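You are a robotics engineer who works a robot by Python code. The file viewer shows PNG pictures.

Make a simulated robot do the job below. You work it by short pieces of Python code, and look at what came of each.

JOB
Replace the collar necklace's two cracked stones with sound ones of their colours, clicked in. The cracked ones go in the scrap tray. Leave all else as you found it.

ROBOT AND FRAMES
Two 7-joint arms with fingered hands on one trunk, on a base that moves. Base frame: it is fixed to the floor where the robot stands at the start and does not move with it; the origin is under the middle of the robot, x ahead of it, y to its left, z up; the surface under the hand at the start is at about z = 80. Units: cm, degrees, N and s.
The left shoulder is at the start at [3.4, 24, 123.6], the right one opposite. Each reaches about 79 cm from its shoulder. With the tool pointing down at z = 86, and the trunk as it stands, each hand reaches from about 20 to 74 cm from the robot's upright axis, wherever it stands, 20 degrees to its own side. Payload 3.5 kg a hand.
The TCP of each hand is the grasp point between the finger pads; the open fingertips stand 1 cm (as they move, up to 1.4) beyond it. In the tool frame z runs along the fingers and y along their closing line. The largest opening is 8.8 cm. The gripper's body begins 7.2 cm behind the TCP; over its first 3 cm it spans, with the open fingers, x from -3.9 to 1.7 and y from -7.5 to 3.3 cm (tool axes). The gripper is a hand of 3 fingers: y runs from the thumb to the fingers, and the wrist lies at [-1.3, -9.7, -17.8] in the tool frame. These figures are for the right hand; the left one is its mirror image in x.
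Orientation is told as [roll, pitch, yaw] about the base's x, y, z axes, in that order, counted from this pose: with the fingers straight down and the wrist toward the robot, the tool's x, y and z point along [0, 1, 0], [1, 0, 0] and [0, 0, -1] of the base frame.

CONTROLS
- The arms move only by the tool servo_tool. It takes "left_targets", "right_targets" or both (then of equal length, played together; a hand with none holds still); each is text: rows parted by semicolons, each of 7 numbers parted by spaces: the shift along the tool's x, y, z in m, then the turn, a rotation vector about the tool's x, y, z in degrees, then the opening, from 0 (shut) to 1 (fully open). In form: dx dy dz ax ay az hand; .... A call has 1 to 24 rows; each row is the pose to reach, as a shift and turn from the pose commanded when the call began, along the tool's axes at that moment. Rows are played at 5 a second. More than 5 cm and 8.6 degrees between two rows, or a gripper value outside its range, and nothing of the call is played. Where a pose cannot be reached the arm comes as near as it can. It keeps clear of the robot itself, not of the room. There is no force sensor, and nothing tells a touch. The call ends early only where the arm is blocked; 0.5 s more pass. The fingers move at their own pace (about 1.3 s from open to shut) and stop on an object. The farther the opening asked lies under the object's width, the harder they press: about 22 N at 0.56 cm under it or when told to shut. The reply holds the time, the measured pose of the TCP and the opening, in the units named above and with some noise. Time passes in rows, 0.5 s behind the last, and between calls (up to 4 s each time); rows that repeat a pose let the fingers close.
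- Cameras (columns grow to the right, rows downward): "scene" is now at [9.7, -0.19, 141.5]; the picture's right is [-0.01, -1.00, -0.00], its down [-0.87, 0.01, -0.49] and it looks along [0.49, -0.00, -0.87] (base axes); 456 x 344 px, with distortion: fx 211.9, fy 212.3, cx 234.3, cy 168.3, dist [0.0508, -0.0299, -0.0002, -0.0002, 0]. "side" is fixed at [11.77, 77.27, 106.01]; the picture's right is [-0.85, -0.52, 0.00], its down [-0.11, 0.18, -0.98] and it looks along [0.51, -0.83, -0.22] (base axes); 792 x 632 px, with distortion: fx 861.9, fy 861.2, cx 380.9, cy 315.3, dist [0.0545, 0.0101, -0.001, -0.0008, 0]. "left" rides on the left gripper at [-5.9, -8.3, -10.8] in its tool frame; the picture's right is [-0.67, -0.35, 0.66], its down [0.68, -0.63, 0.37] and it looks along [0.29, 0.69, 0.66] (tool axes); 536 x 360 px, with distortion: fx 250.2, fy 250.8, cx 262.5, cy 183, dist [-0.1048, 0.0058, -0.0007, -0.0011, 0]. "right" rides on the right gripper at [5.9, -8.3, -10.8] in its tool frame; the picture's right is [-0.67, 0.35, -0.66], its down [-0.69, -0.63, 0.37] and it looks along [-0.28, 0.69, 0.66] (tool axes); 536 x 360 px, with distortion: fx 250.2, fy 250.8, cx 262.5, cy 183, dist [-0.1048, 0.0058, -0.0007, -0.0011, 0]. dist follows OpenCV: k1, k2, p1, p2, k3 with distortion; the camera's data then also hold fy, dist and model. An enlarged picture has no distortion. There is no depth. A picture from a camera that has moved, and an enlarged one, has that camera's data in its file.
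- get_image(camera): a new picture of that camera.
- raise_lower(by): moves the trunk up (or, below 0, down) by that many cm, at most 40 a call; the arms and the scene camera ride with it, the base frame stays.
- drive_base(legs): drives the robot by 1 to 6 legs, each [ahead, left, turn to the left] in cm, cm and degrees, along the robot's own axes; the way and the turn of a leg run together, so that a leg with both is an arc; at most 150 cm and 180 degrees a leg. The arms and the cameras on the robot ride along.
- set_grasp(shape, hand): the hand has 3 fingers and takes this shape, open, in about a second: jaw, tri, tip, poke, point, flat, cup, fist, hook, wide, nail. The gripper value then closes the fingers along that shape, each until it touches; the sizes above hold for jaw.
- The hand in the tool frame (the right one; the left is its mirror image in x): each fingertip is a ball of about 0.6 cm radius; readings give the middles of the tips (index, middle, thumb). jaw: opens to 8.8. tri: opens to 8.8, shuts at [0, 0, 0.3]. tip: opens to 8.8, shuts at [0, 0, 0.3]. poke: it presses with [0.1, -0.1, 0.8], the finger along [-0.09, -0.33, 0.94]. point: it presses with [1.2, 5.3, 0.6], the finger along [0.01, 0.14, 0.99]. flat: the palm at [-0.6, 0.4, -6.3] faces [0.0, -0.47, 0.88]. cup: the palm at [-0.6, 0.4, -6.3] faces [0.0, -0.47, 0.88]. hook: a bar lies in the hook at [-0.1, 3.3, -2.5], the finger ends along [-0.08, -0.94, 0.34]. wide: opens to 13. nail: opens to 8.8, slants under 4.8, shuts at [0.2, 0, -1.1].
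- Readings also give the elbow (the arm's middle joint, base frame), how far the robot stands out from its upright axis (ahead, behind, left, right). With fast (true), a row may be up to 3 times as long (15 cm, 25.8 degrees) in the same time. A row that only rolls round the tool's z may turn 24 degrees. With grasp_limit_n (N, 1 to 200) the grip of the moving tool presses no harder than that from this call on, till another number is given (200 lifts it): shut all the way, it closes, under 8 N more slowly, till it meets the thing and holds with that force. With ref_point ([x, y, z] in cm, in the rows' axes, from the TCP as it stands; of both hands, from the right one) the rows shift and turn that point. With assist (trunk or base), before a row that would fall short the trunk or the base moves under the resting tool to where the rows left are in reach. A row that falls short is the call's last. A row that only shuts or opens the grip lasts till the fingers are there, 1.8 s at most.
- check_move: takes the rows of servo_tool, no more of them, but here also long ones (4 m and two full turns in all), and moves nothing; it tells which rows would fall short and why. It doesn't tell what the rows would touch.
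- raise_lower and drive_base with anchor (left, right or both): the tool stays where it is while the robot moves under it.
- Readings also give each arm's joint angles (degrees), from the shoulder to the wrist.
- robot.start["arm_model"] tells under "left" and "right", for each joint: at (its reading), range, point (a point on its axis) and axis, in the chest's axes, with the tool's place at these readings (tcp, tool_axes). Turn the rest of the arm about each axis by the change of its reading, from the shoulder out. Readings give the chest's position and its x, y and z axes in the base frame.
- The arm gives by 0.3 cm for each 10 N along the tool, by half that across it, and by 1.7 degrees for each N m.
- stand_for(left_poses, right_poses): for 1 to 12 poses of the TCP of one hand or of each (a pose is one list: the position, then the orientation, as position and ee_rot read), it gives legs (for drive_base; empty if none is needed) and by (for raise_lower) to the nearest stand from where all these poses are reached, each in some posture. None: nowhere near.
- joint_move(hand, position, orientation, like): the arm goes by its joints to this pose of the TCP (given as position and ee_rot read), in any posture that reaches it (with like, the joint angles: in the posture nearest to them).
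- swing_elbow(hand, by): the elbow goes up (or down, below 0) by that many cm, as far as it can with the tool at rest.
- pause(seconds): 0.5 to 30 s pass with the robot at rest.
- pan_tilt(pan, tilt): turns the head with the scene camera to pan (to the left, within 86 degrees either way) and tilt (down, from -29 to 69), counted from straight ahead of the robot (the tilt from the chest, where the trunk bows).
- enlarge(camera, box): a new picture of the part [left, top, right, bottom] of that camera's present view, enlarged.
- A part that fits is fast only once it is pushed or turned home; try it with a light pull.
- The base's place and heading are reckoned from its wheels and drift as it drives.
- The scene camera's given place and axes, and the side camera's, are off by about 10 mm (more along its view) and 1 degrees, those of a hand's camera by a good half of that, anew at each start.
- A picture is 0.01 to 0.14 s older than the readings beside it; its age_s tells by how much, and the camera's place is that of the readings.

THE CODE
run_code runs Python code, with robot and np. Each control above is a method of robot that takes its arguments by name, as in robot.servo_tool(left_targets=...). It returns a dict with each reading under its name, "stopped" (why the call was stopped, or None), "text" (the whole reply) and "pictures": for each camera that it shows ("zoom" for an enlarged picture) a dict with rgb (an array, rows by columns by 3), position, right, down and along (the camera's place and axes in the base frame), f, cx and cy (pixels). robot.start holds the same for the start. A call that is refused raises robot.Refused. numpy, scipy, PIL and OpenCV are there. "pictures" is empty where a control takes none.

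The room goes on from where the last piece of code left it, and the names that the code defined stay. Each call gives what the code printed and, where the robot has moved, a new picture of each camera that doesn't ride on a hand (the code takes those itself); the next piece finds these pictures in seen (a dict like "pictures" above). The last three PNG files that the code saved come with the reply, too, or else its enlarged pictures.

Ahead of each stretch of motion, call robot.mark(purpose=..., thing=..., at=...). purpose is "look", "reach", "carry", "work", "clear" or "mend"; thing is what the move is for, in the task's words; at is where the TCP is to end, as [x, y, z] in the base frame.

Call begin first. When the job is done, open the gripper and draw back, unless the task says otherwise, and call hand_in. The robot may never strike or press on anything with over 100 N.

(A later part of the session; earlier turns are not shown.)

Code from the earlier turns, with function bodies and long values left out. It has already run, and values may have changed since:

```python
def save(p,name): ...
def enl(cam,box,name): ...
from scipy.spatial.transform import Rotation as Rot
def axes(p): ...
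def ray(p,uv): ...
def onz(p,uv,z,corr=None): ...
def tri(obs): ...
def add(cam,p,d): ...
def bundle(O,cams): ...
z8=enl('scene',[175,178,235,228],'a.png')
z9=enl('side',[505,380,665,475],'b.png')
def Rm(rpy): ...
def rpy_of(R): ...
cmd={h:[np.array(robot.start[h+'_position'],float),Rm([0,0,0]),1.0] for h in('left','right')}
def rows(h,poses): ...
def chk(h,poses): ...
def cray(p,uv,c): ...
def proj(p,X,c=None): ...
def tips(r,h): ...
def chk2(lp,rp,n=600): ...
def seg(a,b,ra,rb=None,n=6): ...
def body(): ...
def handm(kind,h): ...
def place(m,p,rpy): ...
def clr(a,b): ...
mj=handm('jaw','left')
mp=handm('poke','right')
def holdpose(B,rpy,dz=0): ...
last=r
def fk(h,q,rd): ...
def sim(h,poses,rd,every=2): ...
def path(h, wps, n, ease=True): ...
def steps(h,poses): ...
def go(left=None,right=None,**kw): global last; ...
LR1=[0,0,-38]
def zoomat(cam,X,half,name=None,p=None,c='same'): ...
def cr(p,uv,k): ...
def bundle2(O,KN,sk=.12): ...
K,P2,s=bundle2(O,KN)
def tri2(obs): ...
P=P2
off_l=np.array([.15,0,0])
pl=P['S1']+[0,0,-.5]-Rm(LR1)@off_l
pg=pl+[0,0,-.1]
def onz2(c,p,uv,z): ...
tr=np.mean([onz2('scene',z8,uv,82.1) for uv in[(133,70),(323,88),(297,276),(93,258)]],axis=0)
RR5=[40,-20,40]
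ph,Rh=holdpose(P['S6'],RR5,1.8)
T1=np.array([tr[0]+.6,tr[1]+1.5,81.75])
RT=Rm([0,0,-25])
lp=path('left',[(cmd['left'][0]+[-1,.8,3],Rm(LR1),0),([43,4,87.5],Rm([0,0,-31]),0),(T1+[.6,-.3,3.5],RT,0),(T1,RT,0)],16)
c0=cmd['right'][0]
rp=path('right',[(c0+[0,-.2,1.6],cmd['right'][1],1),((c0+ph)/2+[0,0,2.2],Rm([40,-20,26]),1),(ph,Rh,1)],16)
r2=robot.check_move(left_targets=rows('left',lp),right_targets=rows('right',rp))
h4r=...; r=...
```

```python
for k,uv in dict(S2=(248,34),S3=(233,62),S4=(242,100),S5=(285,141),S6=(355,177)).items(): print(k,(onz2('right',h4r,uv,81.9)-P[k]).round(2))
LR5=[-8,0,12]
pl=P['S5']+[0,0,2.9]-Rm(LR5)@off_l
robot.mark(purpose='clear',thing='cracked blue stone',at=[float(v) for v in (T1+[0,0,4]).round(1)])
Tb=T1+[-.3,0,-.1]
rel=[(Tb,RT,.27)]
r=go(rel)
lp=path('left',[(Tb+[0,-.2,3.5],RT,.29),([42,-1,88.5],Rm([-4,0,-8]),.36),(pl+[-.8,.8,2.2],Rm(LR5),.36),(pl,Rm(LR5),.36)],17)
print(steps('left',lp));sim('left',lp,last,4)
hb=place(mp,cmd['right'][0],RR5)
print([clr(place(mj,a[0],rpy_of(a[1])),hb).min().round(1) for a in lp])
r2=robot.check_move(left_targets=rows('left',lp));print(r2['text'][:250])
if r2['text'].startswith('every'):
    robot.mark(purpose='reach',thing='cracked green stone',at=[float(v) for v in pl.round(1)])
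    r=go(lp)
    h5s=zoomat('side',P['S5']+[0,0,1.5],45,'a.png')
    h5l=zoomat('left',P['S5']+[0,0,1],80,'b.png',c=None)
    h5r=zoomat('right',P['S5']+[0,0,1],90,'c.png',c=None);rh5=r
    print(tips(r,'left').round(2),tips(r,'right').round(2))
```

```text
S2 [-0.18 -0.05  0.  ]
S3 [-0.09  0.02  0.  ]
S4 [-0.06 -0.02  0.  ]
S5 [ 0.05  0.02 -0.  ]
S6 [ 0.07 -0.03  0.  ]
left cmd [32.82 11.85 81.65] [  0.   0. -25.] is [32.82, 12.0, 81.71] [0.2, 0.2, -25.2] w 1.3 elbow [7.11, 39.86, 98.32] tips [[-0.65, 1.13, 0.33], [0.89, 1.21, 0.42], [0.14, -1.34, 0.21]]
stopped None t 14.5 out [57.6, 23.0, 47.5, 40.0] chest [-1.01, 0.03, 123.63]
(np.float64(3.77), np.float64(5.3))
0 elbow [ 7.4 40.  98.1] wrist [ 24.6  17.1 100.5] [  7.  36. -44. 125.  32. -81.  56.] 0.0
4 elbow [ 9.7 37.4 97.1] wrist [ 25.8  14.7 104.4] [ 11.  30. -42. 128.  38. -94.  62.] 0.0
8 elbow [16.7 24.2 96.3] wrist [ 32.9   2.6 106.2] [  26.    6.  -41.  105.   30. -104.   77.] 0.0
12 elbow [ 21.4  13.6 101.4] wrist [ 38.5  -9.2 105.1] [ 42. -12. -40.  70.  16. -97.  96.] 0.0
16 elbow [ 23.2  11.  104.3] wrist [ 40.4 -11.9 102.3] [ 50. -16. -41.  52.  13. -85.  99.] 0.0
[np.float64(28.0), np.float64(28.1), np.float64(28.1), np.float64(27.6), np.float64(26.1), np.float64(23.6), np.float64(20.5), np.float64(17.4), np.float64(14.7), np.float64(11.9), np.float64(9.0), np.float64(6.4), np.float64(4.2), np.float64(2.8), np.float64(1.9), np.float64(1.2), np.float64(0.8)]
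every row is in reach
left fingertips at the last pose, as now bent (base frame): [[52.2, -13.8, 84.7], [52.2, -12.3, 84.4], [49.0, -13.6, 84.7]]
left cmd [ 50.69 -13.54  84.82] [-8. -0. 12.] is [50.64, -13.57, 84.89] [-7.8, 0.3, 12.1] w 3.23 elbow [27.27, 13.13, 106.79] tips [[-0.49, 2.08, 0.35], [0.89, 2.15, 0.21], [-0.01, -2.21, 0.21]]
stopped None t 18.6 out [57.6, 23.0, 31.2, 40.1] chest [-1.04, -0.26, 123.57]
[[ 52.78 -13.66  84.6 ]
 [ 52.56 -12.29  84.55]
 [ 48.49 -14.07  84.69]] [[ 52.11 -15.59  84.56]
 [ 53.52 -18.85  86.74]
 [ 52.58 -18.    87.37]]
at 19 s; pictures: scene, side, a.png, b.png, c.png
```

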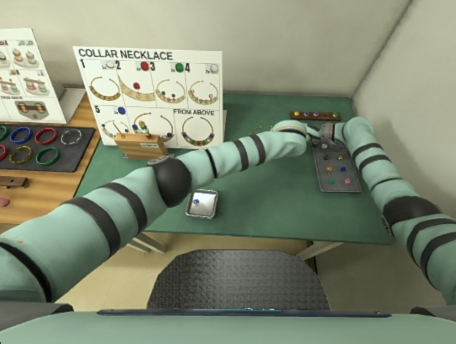

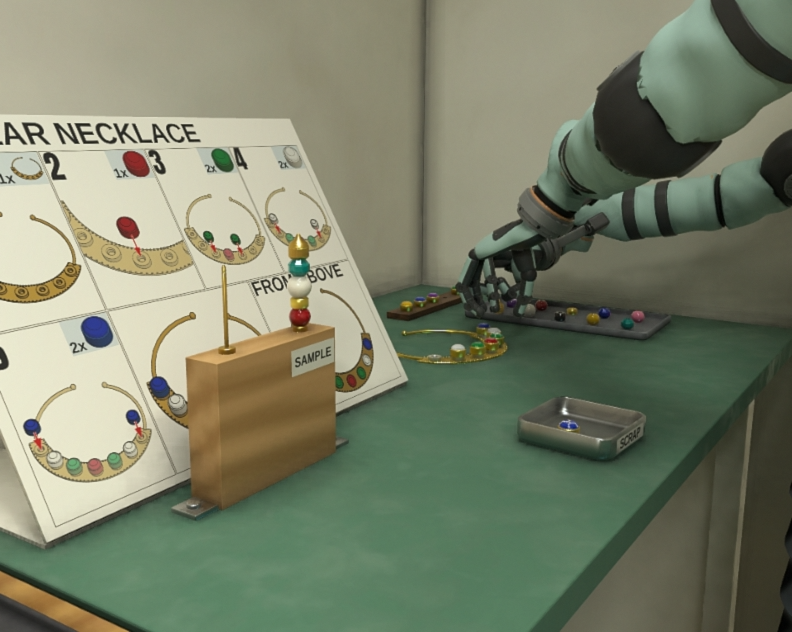

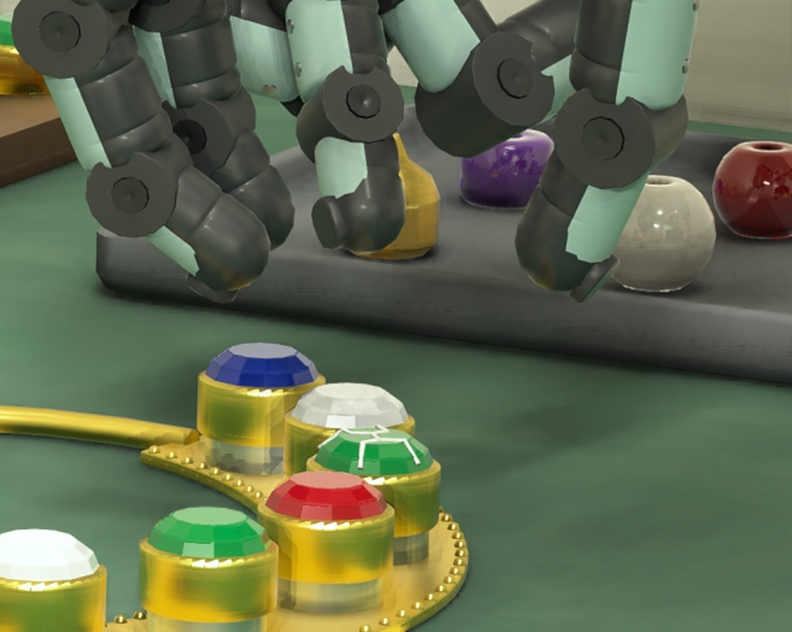

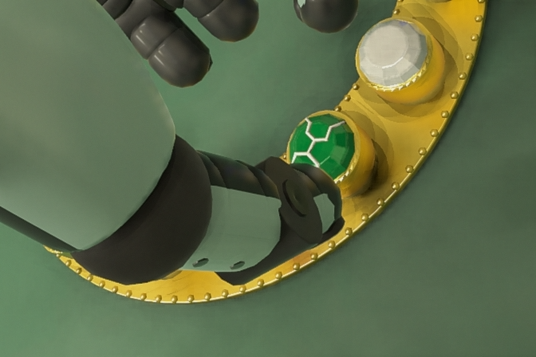

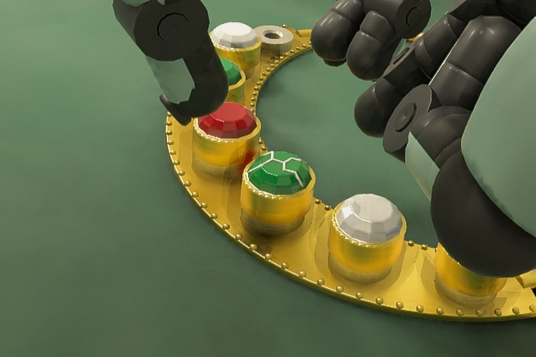

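```python
s5=tri2([('side',h5s,(374,434)),('left',h5l,(317,142)),('right',h5r,(279,162))])
s6=tri2([('side',h5s,(349,391)),('left',h5l,(388,48)),('right',h5r,(369,208))])
print(s5.round(2),s6.round(2),P['S5'].round(2),P['S6'].round(2))
print('mid',tri2([('side',h5s,(230,252)),('left',h5l,(185,62)),('right',h5r,(333,38))]).round(2))
print('thumb',tri2([('side',h5s,(555,253)),('right',h5r,(200,88))]).round(2))
print('poke',tri2([('side',h5s,(368,214)),('left',h5l,(329,5)),('right',h5r,(380,110))]).round(2))
print(tips(rh5,'left').round(2),tips(rh5,'right').round(2))
```

```text
[ 50.75 -13.39  82.  ] [ 52.09 -15.58  81.95] [ 50.66 -13.4   81.9 ] [ 51.94 -15.6   81.9 ]
mid [ 52.4  -12.1   84.61]
thumb [ 48.42 -13.61  84.74]
poke [ 51.9  -15.44  84.59]
[[ 52.78 -13.66  84.6 ]
 [ 52.56 -12.29  84.55]
 [ 48.49 -14.07  84.69]] [[ 52.11 -15.59  84.56]
 [ 53.52 -18.85  86.74]
 [ 52.58 -18.    87.37]]
at 19 s; pictures: none, as the robot has not moved
```

```python
ball=np.array([.2,-.05,.18])
S5=np.array([50.8,-13.52,81.9]);S6=np.array([52.08,-15.76,81.9])
ph,Rh=holdpose(S6,RR5,-.35)
pl=S5+[0,0,-.55]-Rm(LR5)@np.array([.15,0,0])
lp=path('left',[(pl+[0,0,1.8],Rm(LR5),.36),(pl,Rm(LR5),.36)],7)
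rp=path('right',[(ph+[0,0,1.2],Rh,1),(ph,Rh,1)],7)
robot.mark(purpose='reach',thing='cracked green stone',at=[float(v) for v in pl.round(1)])
r=go(lp,rp)
a=zoomat('side',P['S5']+[0,0,.5],40,'a.png')
b=zoomat('left',P['S5']+[0,0,0],80,'b.png',c=None)
c=zoomat('right',P['S5']+[0,0,0],90,'c.png',c=None)
print(tips(r,'left').round(2),tips(r,'right').round(2))
```

```text
left cmd [ 50.83 -13.67  81.37] [-8. -0. 12.] is [50.91, -13.66, 81.46] [-7.8, 0.2, 12.0] w 3.23 elbow [27.69, 11.77, 108.79] tips [[-0.49, 2.08, 0.35], [0.89, 2.15, 0.21], [-0.01, -2.21, 0.21]]
right cmd [ 52.29 -15.94  82.18] [ 40. -20.  40.] is [52.3, -15.99, 82.36] [40.1, -20.0, 39.9] w 0.02 elbow [23.33, -32.26, 101.53] tips [[0.24, -0.09, 0.25], [-0.85, -0.23, -3.87], [0.54, -0.18, -3.55]]
stopped None t 20.5 out [57.6, 23.0, 31.4, 39.4] chest [-1.03, -0.18, 123.51]
[[ 53.05 -13.75  81.17]
 [ 52.83 -12.38  81.12]
 [ 48.76 -14.16  81.26]] [[ 52.02 -15.77  82.29]
 [ 53.52 -19.07  84.55]
 [ 52.57 -18.21  85.18]]
at 20 s; pictures: scene, side, a.png, b.png, c.png
```

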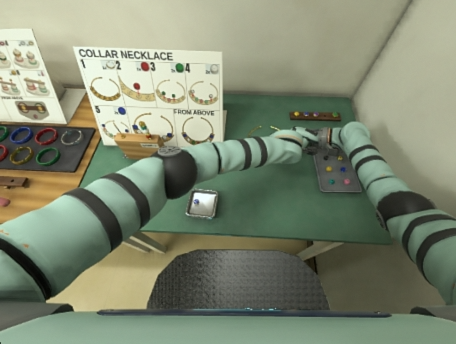

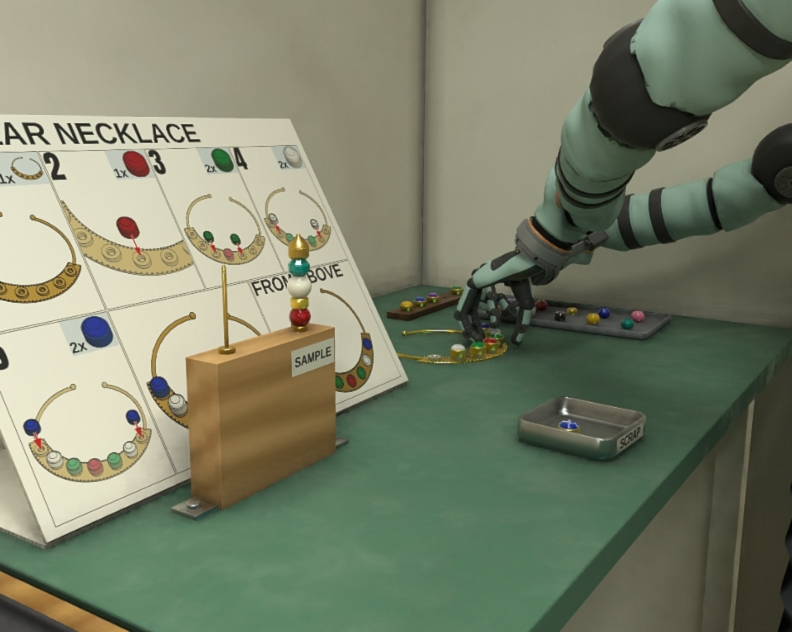

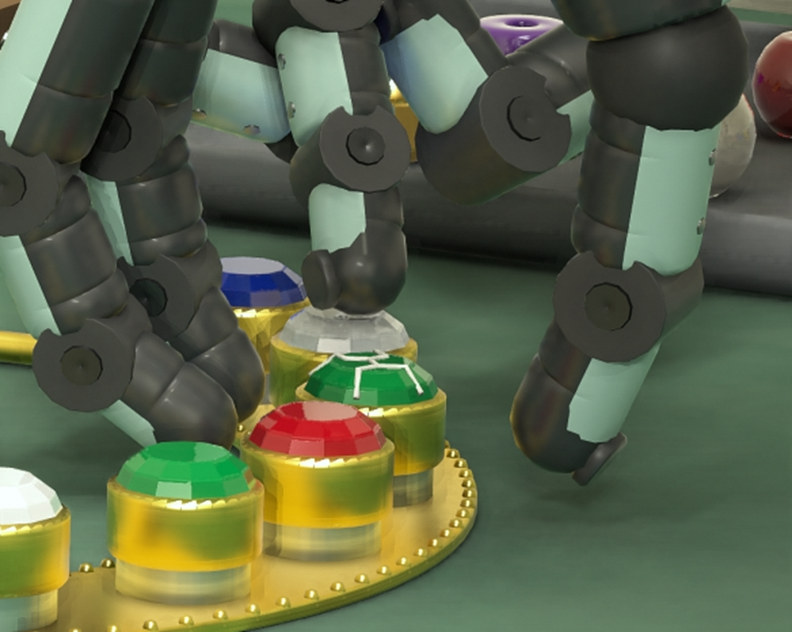

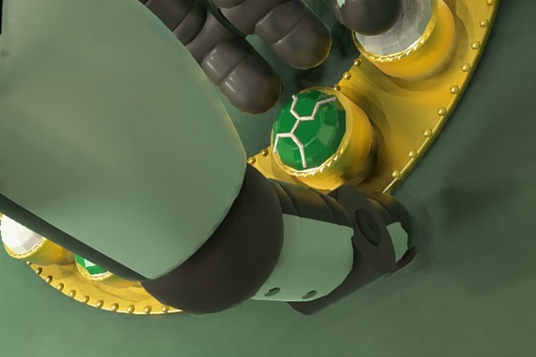

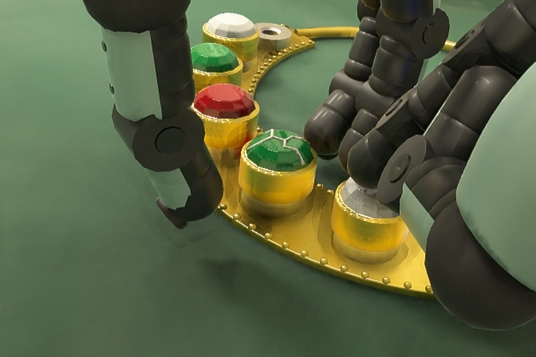

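```python
robot.mark(purpose='work',thing='cracked green stone',at=[float(v) for v in (pl+[0,0,1.5]).round(1)])
pg=pl+[-.05,0,-.03];R5=Rm(LR5)
r=go([(pg,R5,.25),(pg,R5,0)])
if .85<r['left_width']<2.0:
    r=go([(pg+[0,0,dz],R5,0) for dz in(.2,.45,.75,1.1,1.5)])
a=zoomat('side',P['S5']+[0,0,.5],40,'a.png')
b=zoomat('left',P['S5']+[0,0,0],80,'b.png',c=None)
c=zoomat('right',P['S5']+[0,0,0],90,'c.png',c=None)
print(tips(r,'left').round(2),tips(r,'right').round(2))
```

```text
left cmd [ 50.78 -13.67  81.34] [-8. -0. 12.] is [50.69, -13.72, 81.58] [-7.8, 0.2, 12.0] w 1.6 elbow [28.01, 11.7, 109.44] tips [[-0.51, 1.26, 0.34], [0.88, 1.41, 0.36], [-0.06, -1.03, 0.11]]
stopped None t 22.2 out [57.6, 23.0, 31.4, 39.4] chest [-1.06, -0.19, 123.62]
left cmd [ 50.78 -13.67  82.84] [-8. -0. 12.] is [50.78, -13.63, 82.93] [-7.8, 0.2, 12.0] w 1.43 elbow [29.5, 12.45, 110.83] tips [[-0.47, 1.24, 0.16], [1.03, 1.26, 0.34], [-0.01, -0.94, 0.04]]
stopped None t 23.6 out [57.6, 23.0, 31.3, 39.4] chest [-0.94, -0.18, 123.57]
[[ 52.09 -13.85  82.83]
 [ 51.81 -12.42  82.45]
 [ 49.86 -13.84  82.9 ]] [[ 52.12 -15.88  82.27]
 [ 53.53 -19.07  84.5 ]
 [ 52.45 -18.26  85.01]]
at 24 s; pictures: scene, side, a.png, b.png, c.png
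```

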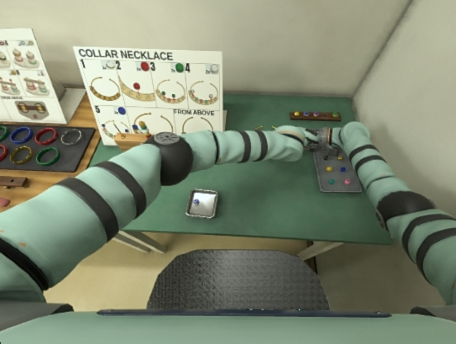

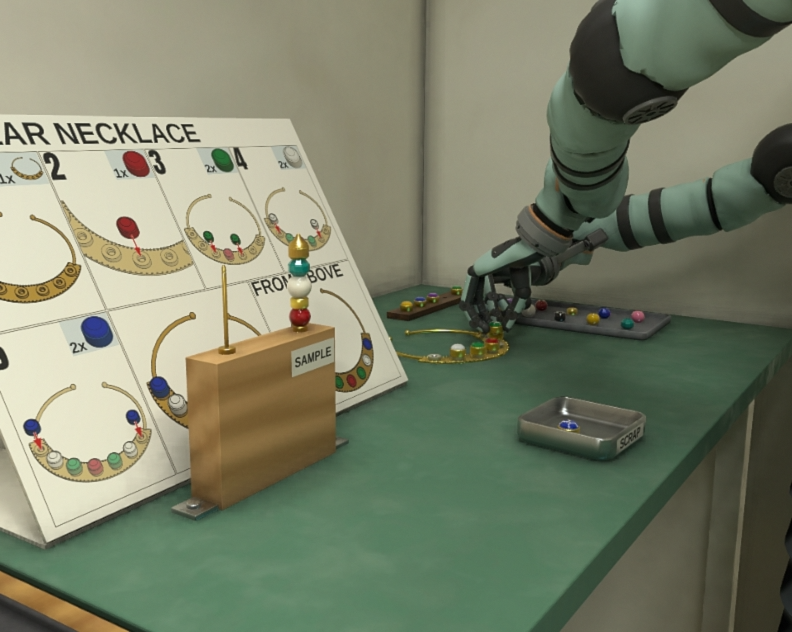

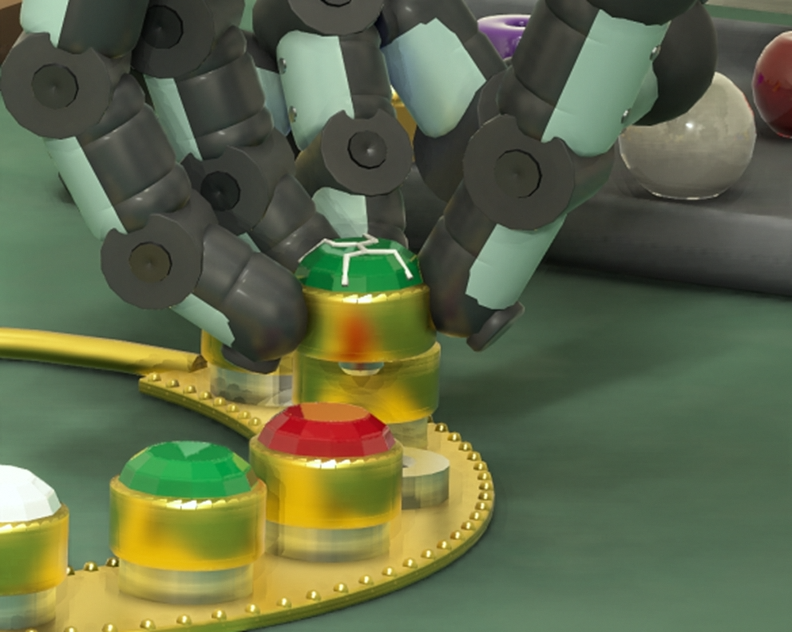

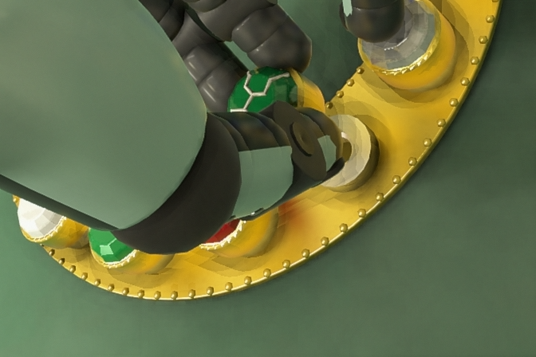

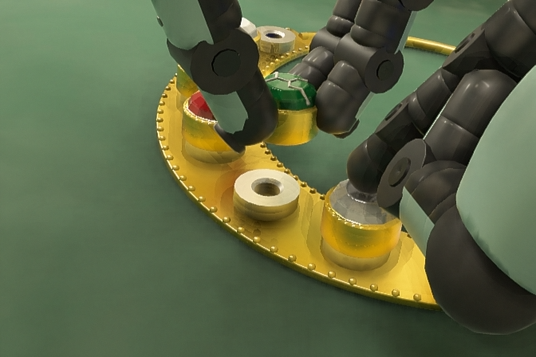

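```python
T2=np.array([tr[0]-.4,tr[1]-1.5,81.7]);RT2=Rm([-4,0,-10])
lp=path('left',[(cmd['left'][0]+[-.6,.6,2.6],R5,0),([41,-2,87.5],Rm([-6,0,0]),0),(T2+[.5,-.5,3.4],RT2,0),(T2,RT2,0)],17)
c0=cmd['right'][0];Rc=cmd['right'][1]
HB=np.array([67,-25.8,99.]);RB=Rm([0,0,-5])
rp=path('right',[(c0+[0,-.2,1.8],Rc,1),(c0+[3,-3,7],Rm([30,-15,29]),1),(HB,RB,1)],17)
print(steps('left',lp),steps('right',rp));sim('left',lp,last,4);sim('right',rp,last,3)
print([clr(place(mj,a[0],rpy_of(a[1])),place(mp,b[0],rpy_of(b[1]))).min().round(1) for a,b in zip(lp,rp)])
r2=robot.check_move(left_targets=rows('left',lp),right_targets=rows('right',rp));print(r2['text'][:300])
```

```text
(np.float64(3.3), np.float64(3.0)) (np.float64(1.93), np.float64(5.7))
0 elbow [ 29.7  12.7 111.2] wrist [ 40.4 -12.  101.2] [ 72.  -5. -84.  51.  53. -77. 124.] 0.0
4 elbow [ 31.7  18.6 111.8] wrist [ 37.7  -8.4 104. ] [ 71.   7. -84.  74.  55. -89. 131.] 0.0
8 elbow [ 31.7  30.2 112.3] wrist [ 30.4   2.4 105. ] [ 66.  29. -88. 110.  52. -96. 135.] 0.0
12 elbow [ 28.2  38.7 112.7] wrist [ 24.   11.9 103.3] [ 60.  45. -97. 128.  38. -92. 132.] 0.0
16 elbow [ 26.9  39.1 110.8] wrist [23.  13.  99.4] [  56.   44. -101.  124.   30.  -87.  132.] 0.0
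0 elbow [ 23.1 -32.4 101.8] wrist [ 49.9 -34.1  91.5] [ 37.  22.  -9.  42. 123. -83. -35.] 0.0
3 elbow [ 21.7 -34.3 101.4] wrist [ 49.6 -34.5  94.8] [ 34.  25. -11.  54. 120. -79. -27.] 0.0
6 elbow [ 20.1 -37.6 102. ] wrist [ 48.6 -34.  101.2] [ 31.  32. -14.  72. 102. -65.  -9.] 0.0
9 elbow [ 21.8 -39.3 104.7] wrist [ 49.5 -32.2 107.5] [ 35.  37. -19.  79.  81. -62.  17.] 0.0
12 elbow [ 25.6 -38.3 107.9] wrist [ 52.5 -29.4 112.8] [ 45.  37. -23.  76.  66. -72.  39.] 0.0
15 elbow [ 29.3 -35.5 111.2] wrist [ 56.2 -26.8 116.1] [ 55.  35. -26.  66.  59. -81.  50.] 0.0
16 elbow [ 30.1 -34.6 112.1] wrist [ 57.2 -26.2 116.8] [ 58.  33. -27.  62.  57. -83.  52.] 0.0
[np.float64(1.1), np.float64(1.4), np.float64(1.9), np.float64(3.3), np.float64(5.9), np.float64(9.3), np.float64(12.6), np.float64(16.2), np.float64(19.6), np.float64(23.7), np.float64(27.3), np.float64(30.1), np.float64(32.4), np.float64(34.0), np.float64(35.5), np.float64(37.0), np.float64(38.2)]
every row is in reach
left fingertips at the last pose, as now bent (base frame): [[33.2, 8.2, 81.6], [33.5, 9.7, 81.4], [31.2, 9.1, 81.7]]
right fingertips at the last pose, as now bent (base frame): [[66.9, -25.5, 99.0], [66.6, -26.5, 103.1], [66.7, -25.2, 102.7]]
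at 24 s; pictures: scene, side
```

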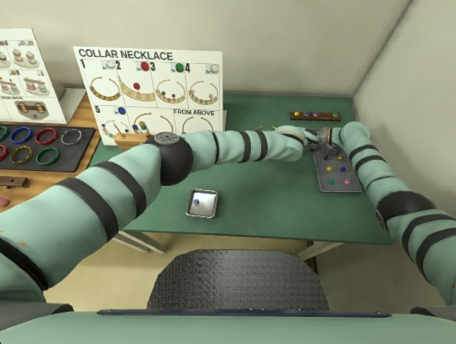

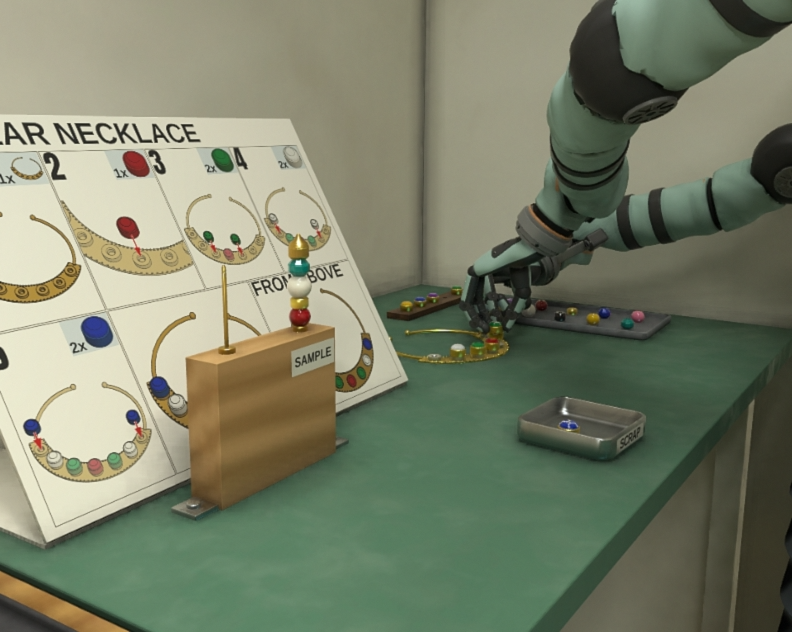

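```python
def elb(h,poses,rd):
    q=np.array(rd[h+'_joint angles'],float);E=[];W=[]
    for p,R_,g in poses:
        for it in range(20):
            x,Rr,pts,ax=fk(h,q,rd)
            e=np.r_[p-x,20*Rot.from_matrix(R_@Rr.T).as_rotvec()]
            J=np.r_[np.cross(ax,x-pts).T,20*ax.T]
            q+=np.degrees(J.T@np.linalg.solve(J@J.T+np.eye(6),e))*.6
        E.append(pts[3]);W.append(pts[5])
    return np.array(E),np.array(W),q
for HB,mid,mr in(([68,-25.8,96],[58,-17,87.5],[25,-12,18]),([68,-25.8,96],[60,-16,87],[20,-12,12]),([68,-25,94],[60,-17,86.5],[20,-12,12]),([68,-25,92],[60,-17,86],[20,-15,15]),([68,-23,96],[60,-16,87],[20,-15,15])):
    rp=path('right',[(c0+[0,-.2,1.8],Rc,1),(mid,Rm(mr),1),(HB,RB,1)],17)
    E,W,q=elb('right',rp,last)
    r2=robot.check_move(left_targets=rows('left',lp),right_targets=rows('right',rp))
    print(HB,mid,steps('right',rp),E[:,1].min().round(1),E[-1].round(1),q.round(),min(clr(place(mj,a[0],rpy_of(a[1])),place(mp,b[0],rpy_of(b[1]))).min().round(1) for a,b in zip(lp,rp)),r2['text'][:120].split('\n')[0])
print(last['right_joint angles'],last['left_joint angles'])
```

```text
[68, -25.8, 96] [58, -17, 87.5] (np.float64(2.22), np.float64(7.0)) -36.1 [ 30.3 -32.5 110.9] [ 57.  28. -23.  55.  51. -77.  45.] 1.1 every row is in reach
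[68, -25.8, 96] [60, -16, 87] (np.float64(2.42), np.float64(8.1)) -35.1 [ 30.2 -31.6 110.2] [ 56.  26. -18.  55.  47. -79.  43.] 1.1 every row is in reach
[68, -25, 94] [60, -17, 86.5] (np.float64(2.16), np.float64(7.9)) -35.3 [ 30.1 -31.  109.7] [ 56.  25. -19.  53.  45. -76.  43.] 1.0 every row is in reach
[68, -25, 92] [60, -17, 86] (np.float64(1.96), np.float64(7.6)) -34.8 [ 29.9 -30.2 109. ] [ 55.  23. -17.  50.  42. -72.  40.] 1.0 every row is in reach
[68, -23, 96] [60, -16, 87] (np.float64(2.14), np.float64(7.6)) -34.8 [ 30.5 -29.8 109.8] [ 57.  22. -16.  55.  43. -81.  45.] 1.1 every row is in reach
[36.6, 21.5, -9.4, 41.7, 122.8, -82.7, -35.3] [71.2, -5.4, -84.7, 49.5, 52.2, -76.3, 123.6]
at 24 s; pictures: scene, side
```

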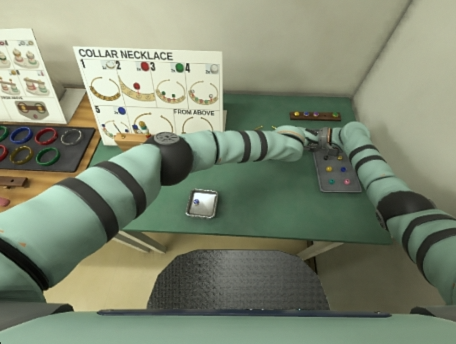

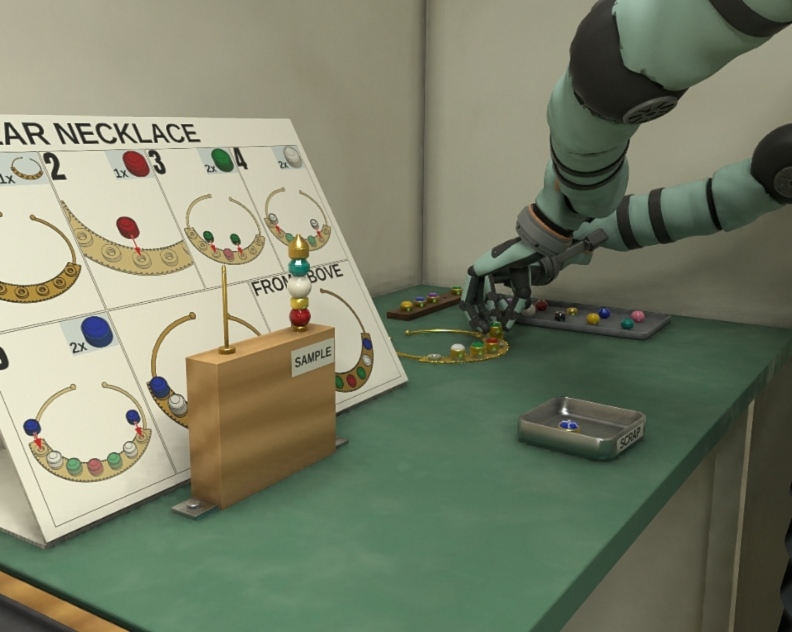

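```python
HB=np.array([68,-25,96.5])
rp=path('right',[(c0+[0,-.2,1.8],Rc,1),([60,-16,87],Rm([20,-14,14]),1),(HB,RB,1)],17)
print(steps('right',rp),elb('right',rp,last)[0][:,1].min())
robot.mark(purpose='carry',thing='cracked green stone to the scrap tray',at=[float(v) for v in T2.round(1)])
r=go(lp,rp)
a=zoomat('side',T2,80,'a.png')
b=zoomat('left',T2,130,'b.png',c=None)
n_sc=zoomat('scene',P['S4']+[3,0,-1],32,'c.png')
```

```text
(np.float64(2.36), np.float64(7.8)) -34.87264511055759
left cmd [32.12  8.85 81.7 ] [ -4.   0. -10.] is [32.11, 9.1, 81.84] [-4.1, 0.3, -9.8] w 1.44 elbow [26.78, 39.06, 111.04] tips [[-0.5, 1.01, 0.18], [0.87, 1.46, 0.3], [-0.01, -0.94, 0.04]]
right cmd [ 68.  -25.   96.5] [ 0.  0. -5.] is [68.03, -24.8, 96.64] [0.2, 0.0, -4.7] w 0.02 elbow [30.0, -30.92, 110.58] tips [[0.21, -0.2, 0.21], [-0.85, -0.23, -3.87], [0.53, -0.35, -3.47]]
stopped None t 27.5 out [71.6, 23.0, 46.3, 38.3] chest [-1.0, -0.06, 123.66]
at 27 s; pictures: scene, side, a.png, b.png, c.png
```

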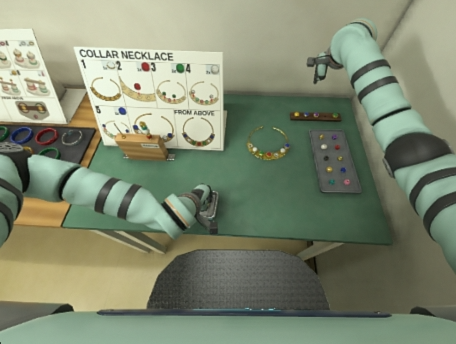

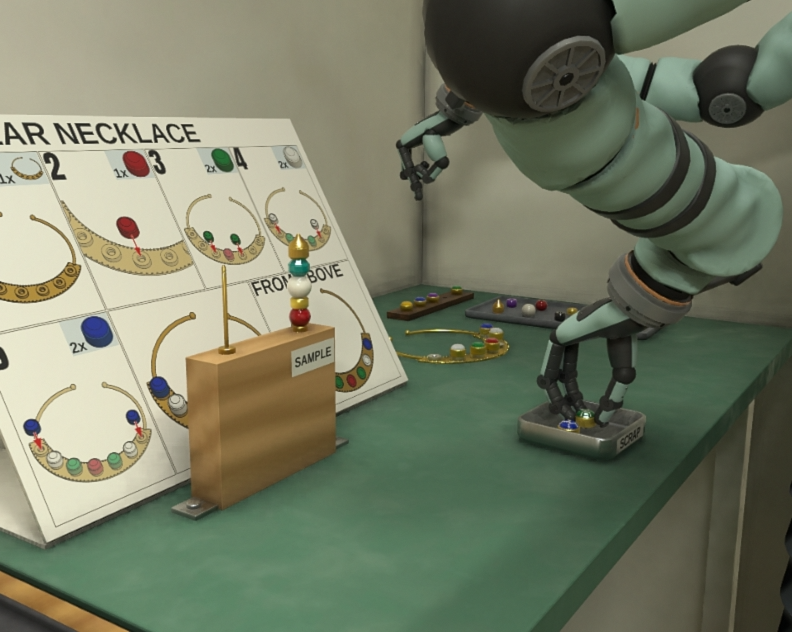

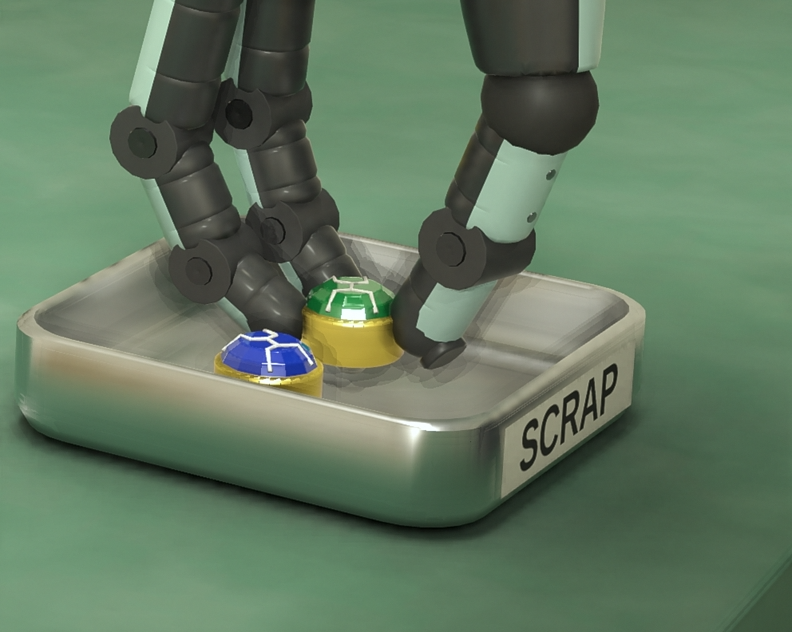

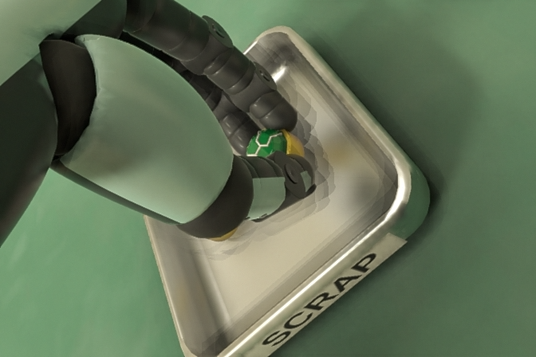

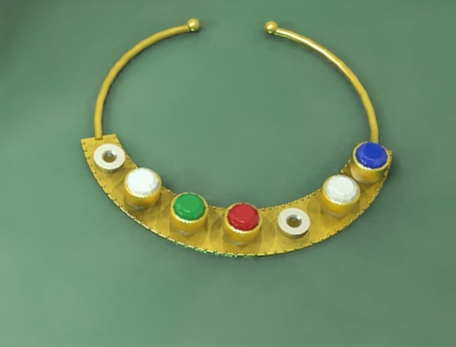

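```python
PK=np.array([35,14,102.])
robot.mark(purpose='clear',thing='cracked green stone',at=[float(v) for v in PK])
Tb=T2+[0,0,-.1]
keep=cmd['left']
lp0=[(Tb,RT2,.3),(Tb,RT2,.3)]
cmd['left']=[Tb,RT2,.3]
lp=path('left',[(Tb+[0,0,4],RT2,.32),(PK,Rm([0,0,-10]),.8)],10)
cmd['left']=keep
sim('left',lp,last,3)
r2=robot.check_move(left_targets=rows('left',lp0+lp));print(r2['text'][:200])
if r2['text'].startswith('every'):
    r=go(lp0[:1]+[(Tb,RT2,.3)]+lp)
    a=zoomat('scene',T2,25,'a.png')
    b=zoomat('right',P['B'],110,'b.png',c=None)
```

```text
0 elbow [ 27.2  39.1 111.4] wrist [ 23.   13.  100.2] [  57.   44. -101.  125.   31.  -88.  133.] 0.0
3 elbow [ 28.   40.  114.3] wrist [ 23.1  13.1 105.6] [ 62.  48. -97. 134.  41. -94. 133.] 0.0
6 elbow [ 28.3  42.3 121. ] wrist [ 24.3  14.9 113.5] [ 72.  57. -91. 143.  56. -97. 131.] 0.0
9 elbow [ 26.4  44.7 127. ] wrist [ 25.7  16.9 119.8] [ 81.  67. -86. 147.  69. -93. 124.] 0.0
left hand would fall short: row 12 (row 12: joint 4, 6 at its end (1 is at the shoulder); short by 1.0 cm and 0.0 degrees; the last pose is in reach with the trunk moved by -5.0 cm; with assist the ro
at 27 s; pictures: scene, side
```

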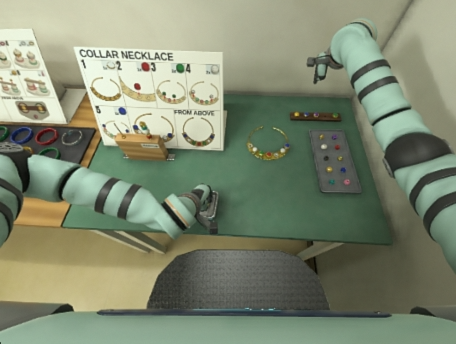

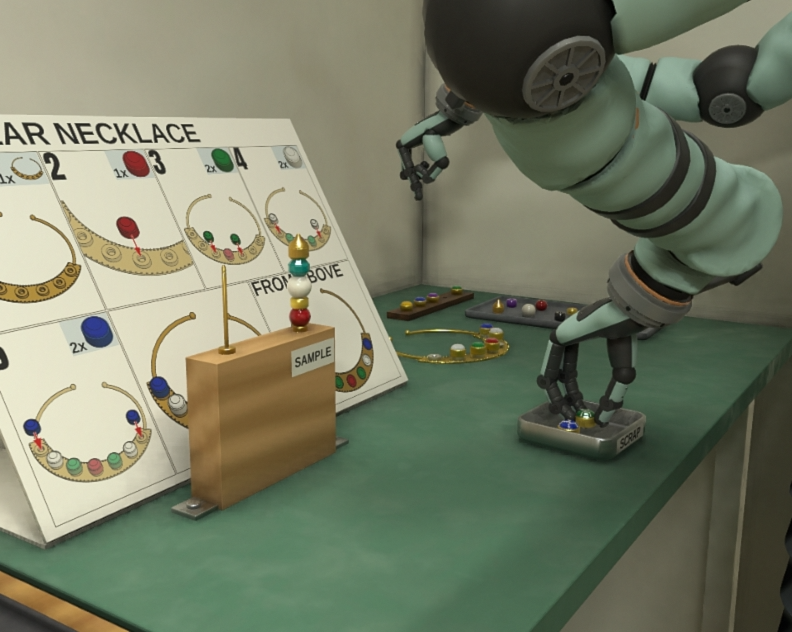

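```python
PK=np.array([42,15,107.])
cmd['left']=[Tb,RT2,.3]
lp=path('left',[(Tb+[0,0,4],RT2,.32),(PK,Rm([0,0,-10]),.8)],11)
cmd['left']=keep
sim('left',lp,last,3)
r2=robot.check_move(left_targets=rows('left',lp0+lp));print(r2['text'][:200])
if r2['text'].startswith('every'):
    robot.mark(purpose='clear',thing='cracked green stone',at=[float(v) for v in PK])
    r=go(lp0+lp)
    a=zoomat('scene',T2,25,'a.png')
    b=zoomat('right',P['B'],110,'b.png',c=None)
```

```text
0 elbow [ 27.2  39.1 111.4] wrist [ 23.   13.  100.3] [  57.   44. -100.  125.   32.  -88.  133.] 0.0
3 elbow [ 28.2  40.1 114.7] wrist [ 23.3  13.1 106. ] [ 63.  48. -96. 134.  42. -94. 133.] 0.0
6 elbow [ 28.4  42.4 122.7] wrist [ 26.6  14.8 114.8] [ 75.  59. -89. 140.  59. -91. 127.] 0.0
9 elbow [ 26.   44.8 129.5] wrist [ 31.5  17.3 123. ] [ 86.  69. -83. 136.  75. -83. 110.] 0.0
10 elbow [ 25.4  45.1 130.6] wrist [ 32.7  17.9 124.8] [ 88.  71. -82. 134.  79. -82. 105.] 0.0
every row is in reach
left fingertips at the last pose, as now bent (base frame): [[43.0, 14.4, 106.9], [43.5, 15.7, 106.8], [41.1, 15.2, 107.0]]
left cmd [ 42.  15. 107.] [  0.   0. -10.] is [41.85, 15.16, 107.21] [0.0, 0.3, -9.9] w 7.17 elbow [24.96, 45.48, 131.06] tips [[-0.48, 4.12, 0.41], [0.86, 4.15, 0.38], [0.04, -4.19, 0.33]]
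stopped None t 30.5 out [71.6, 23.0, 52.2, 38.3] chest [-0.89, -0.1, 123.49]
at 30 s; pictures: scene, side, a.png, b.png
```

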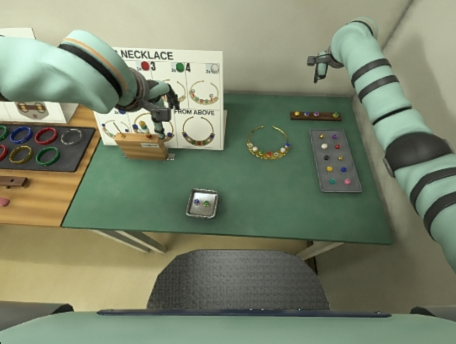

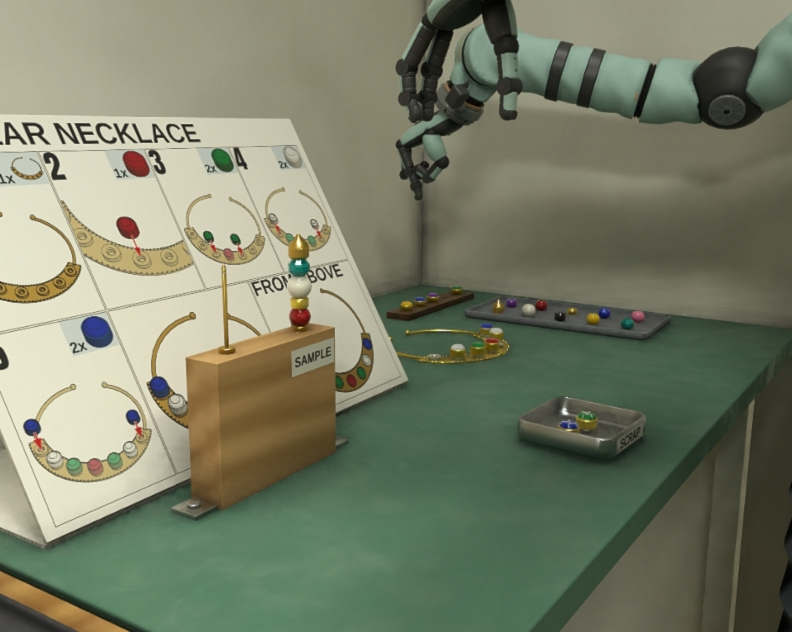

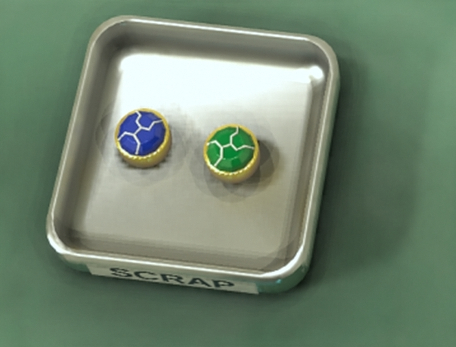

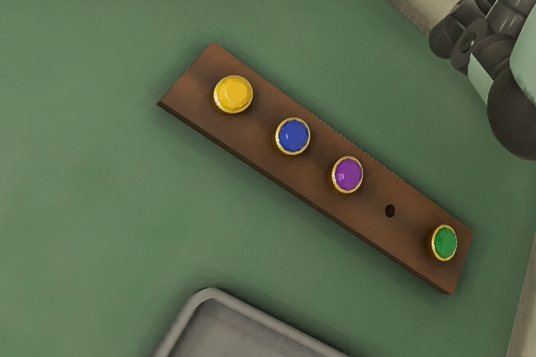

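```python
hsp=b
add('right',hsp,dict(Y=(235,93),B=(295,136),P=(350,175),G=(448,243),H=(390,211)))
for k,uv in dict(Y=(235,93),B=(295,136),P=(350,175),G=(448,243)).items(): print(k,onz2('right',hsp,uv,82.05).round(2),P[k].round(2))
robot.mark(purpose='reach',thing='sound blue stone',at=[68.,-25.,86.5])
r=robot.set_grasp(shape='jaw',hand='right')
r=robot.raise_lower(by=-10);last=r
print(r['text'])
```

```text
Y [ 68.55 -22.38  82.05] [ 68.34 -22.63  82.05]
B [ 68.37 -26.01  82.05] [ 68.21 -26.22  82.05]
P [ 68.21 -29.63  82.05] [ 68.07 -29.78  82.05]
G [ 67.95 -36.89  82.05] [ 67.74 -36.94  82.05]
t: 33.4
left_position: [41.91, 15.11, 97.32]
left_ee_rot: [0.1, 0.0, -9.9]
left_width: 7.18
left_shape: jaw
left_fingertips: [[-0.48, 4.12, 0.41], [0.86, 4.15, 0.38], [0.04, -4.19, 0.33]]
left_joint angles: [86.2, 74.1, -70.3, 141.4, 84.4, -92.1, 110.0]
left_elbow: [27.66, 46.28, 117.92]
right_position: [67.92, -24.87, 86.92]
right_ee_rot: [0.2, -0.1, -4.7]
right_width: 8.6
right_shape: jaw
right_fingertips: [[0.52, 4.9, 0.2], [-0.94, 5.06, 0.31], [0.05, -5.05, 0.09]]
right_joint angles: [54.4, 20.8, -2.6, 71.2, 41.4, -94.0, 44.0]
right_elbow: [30.96, -30.06, 95.57]
trunk travel left (down, up): [-21.1, 24.3]
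robot x, y, heading: [-0.04, 0.08, 0.1]
stands out: [74.3, 23.0, 52.8, 36.3]
chest position: [2.24, 0.07, 113.44]
chest axes: [[0.9872, 0.0, -0.1598], [0.0, 1.0, -0.0003], [0.1598, 0.0003, 0.9871]]
head pan, tilt: [-0.6, 57.4]
at 33 s; pictures: scene, side
```

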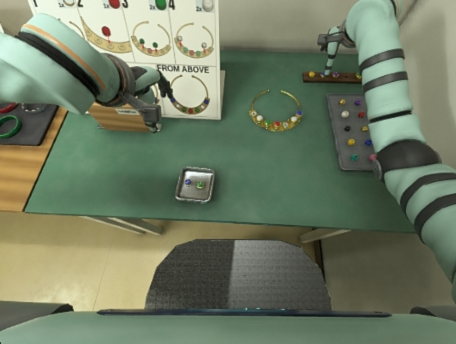

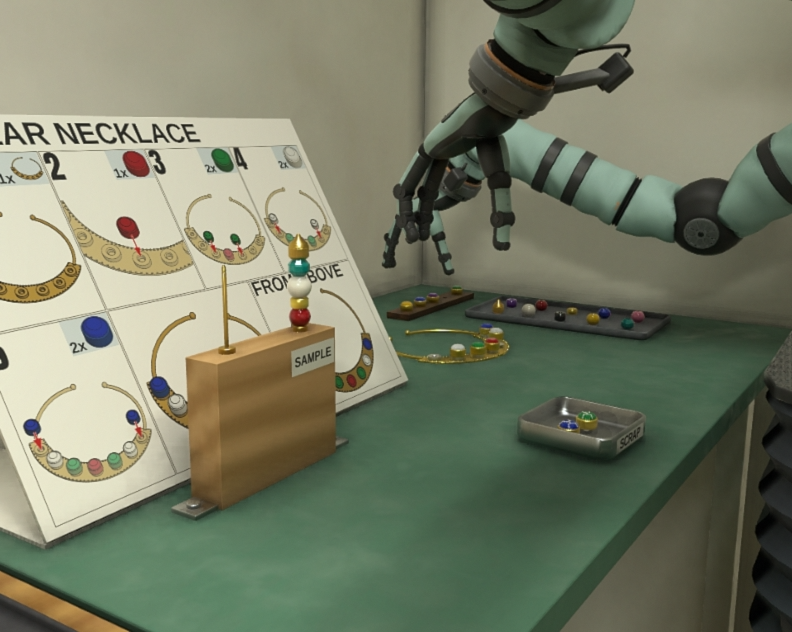

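```python
cmd['right']=[np.array([67.95,-24.97,86.85]),RB,1.];cmd['left']=[np.array([41.95,15.05,97.25]),Rm([0,0,-10]),.8]
keep=cmd['right']
seq=[([68.3,-26.2,81.9],[0,0,-5]),([62,-17,87],[0,0,-15]),([54.4,-4.6,81.9],[0,0,-25]),([60,-20,87],[0,0,-15]),([67.9,-37,81.9],[0,0,-10]),([59,-25,87],[0,0,5]),([50.6,-13.5,81.9],[0,0,20])]
allp=[]
for p,a in seq:
    pp=path('right',[(p,Rm(a),.4)],5);allp+=pp;cmd['right']=list(pp[-1])
cmd['right']=keep
E,W,q=elb('right',allp,last)
for i in range(4,len(E),5): print(seq[i//5],E[i].round(1),W[i].round(1))
print(E[:,1].min(),E[:,2].min())
chk('right',[(p,Rm(a),.4) for p,a in seq]);
```

```text
([68.3, -26.2, 81.9], [0, 0, -5]) [ 30.5 -30.4  94.8] [ 58.5 -26.6  99.7]
([62, -17, 87], [0, 0, -15]) [ 28.3 -24.   91.3] [ 52.3 -15.7 104.8]
([54.4, -4.6, 81.9], [0, 0, -25]) [ 22.7 -15.7  88.4] [45.1 -1.7 99.7]
([60, -20, 87], [0, 0, -15]) [ 26.6 -25.4  89.9] [ 50.3 -18.7 104.8]
([67.9, -37, 81.9], [0, 0, -10]) [ 29.7 -34.7  95.9] [ 58.1 -36.6  99.7]
([59, -25, 87], [0, 0, 5]) [ 25.2 -32.5  90.4] [ 49.5 -27.1 104.8]
([50.6, -13.5, 81.9], [0, 0, 20]) [ 19.4 -29.4  86. ] [ 41.9 -18.   99.7]
-34.672437436437725 86.00400891755298
every row is in reach
right fingertips at the last pose, as now bent (base frame): [[55.1, -11.3, 81.5], [55.7, -12.7, 81.4], [45.9, -15.2, 81.7]]
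--
at 33 s; pictures: scene, side
```

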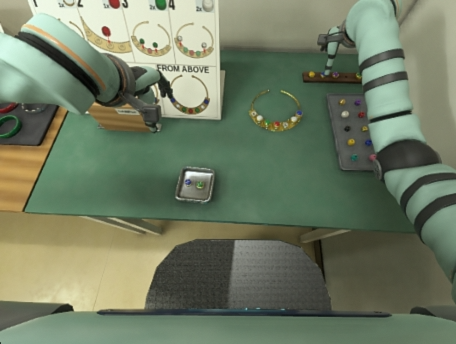

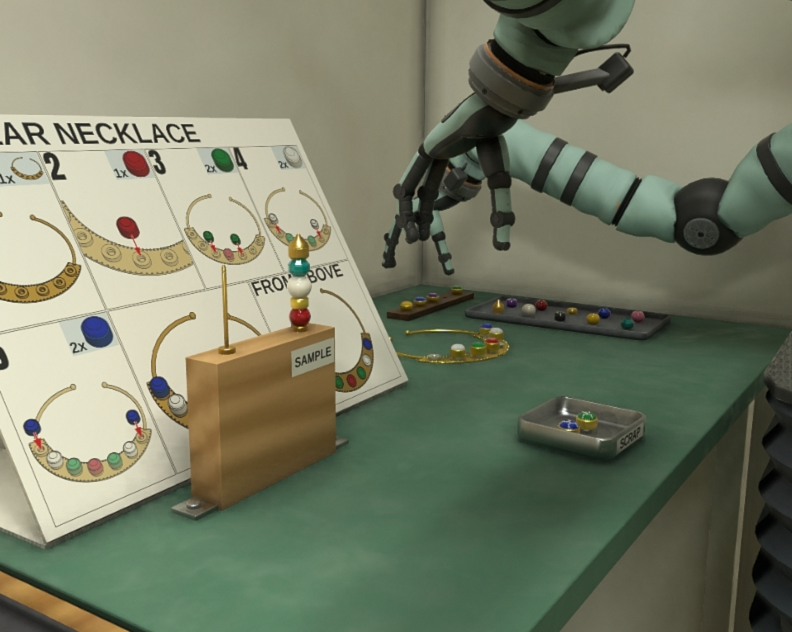

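```python
off_r=np.array([-.15,0,0])
Bp=np.array([68.3,-26.15,82.05])
pr=Bp+[0,0,1.6]-RB@off_r
robot.mark(purpose='reach',thing='sound blue stone',at=[float(v) for v in (pr-[0,0,1.8]).round(1)])
rp=path('right',[(pr+[0,.1,1.2],RB,.42),(pr,RB,.36)],6)
r=go(None,rp);rb1=r
b1s=zoomat('side',Bp+[0,0,.7],36,'a.png')
b1r=zoomat('right',Bp+[0,0,.5],80,'b.png',c=None)
b1c=zoomat('scene',Bp+[0,0,.5],28,'c.png',c=None)
print(tips(r,'right').round(2))
```

```text
right cmd [ 68.31 -26.    83.65] [ 0.  0. -5.] is [68.33, -25.86, 83.59] [0.2, 0.0, -4.7] w 3.18 elbow [30.4, -30.3, 95.1] tips [[0.53, 2.1, 0.29], [-0.95, 2.26, 0.34], [0.01, -2.14, 0.33]]
stopped None t 35.1 out [73.6, 23.0, 52.8, 36.8] chest [2.28, 0.07, 113.44]
[[ 70.47 -25.5   83.3 ]
 [ 70.5  -26.99  83.25]
 [ 66.2  -25.67  83.26]]
at 35 s; pictures: scene, side, a.png, b.png, c.png
```

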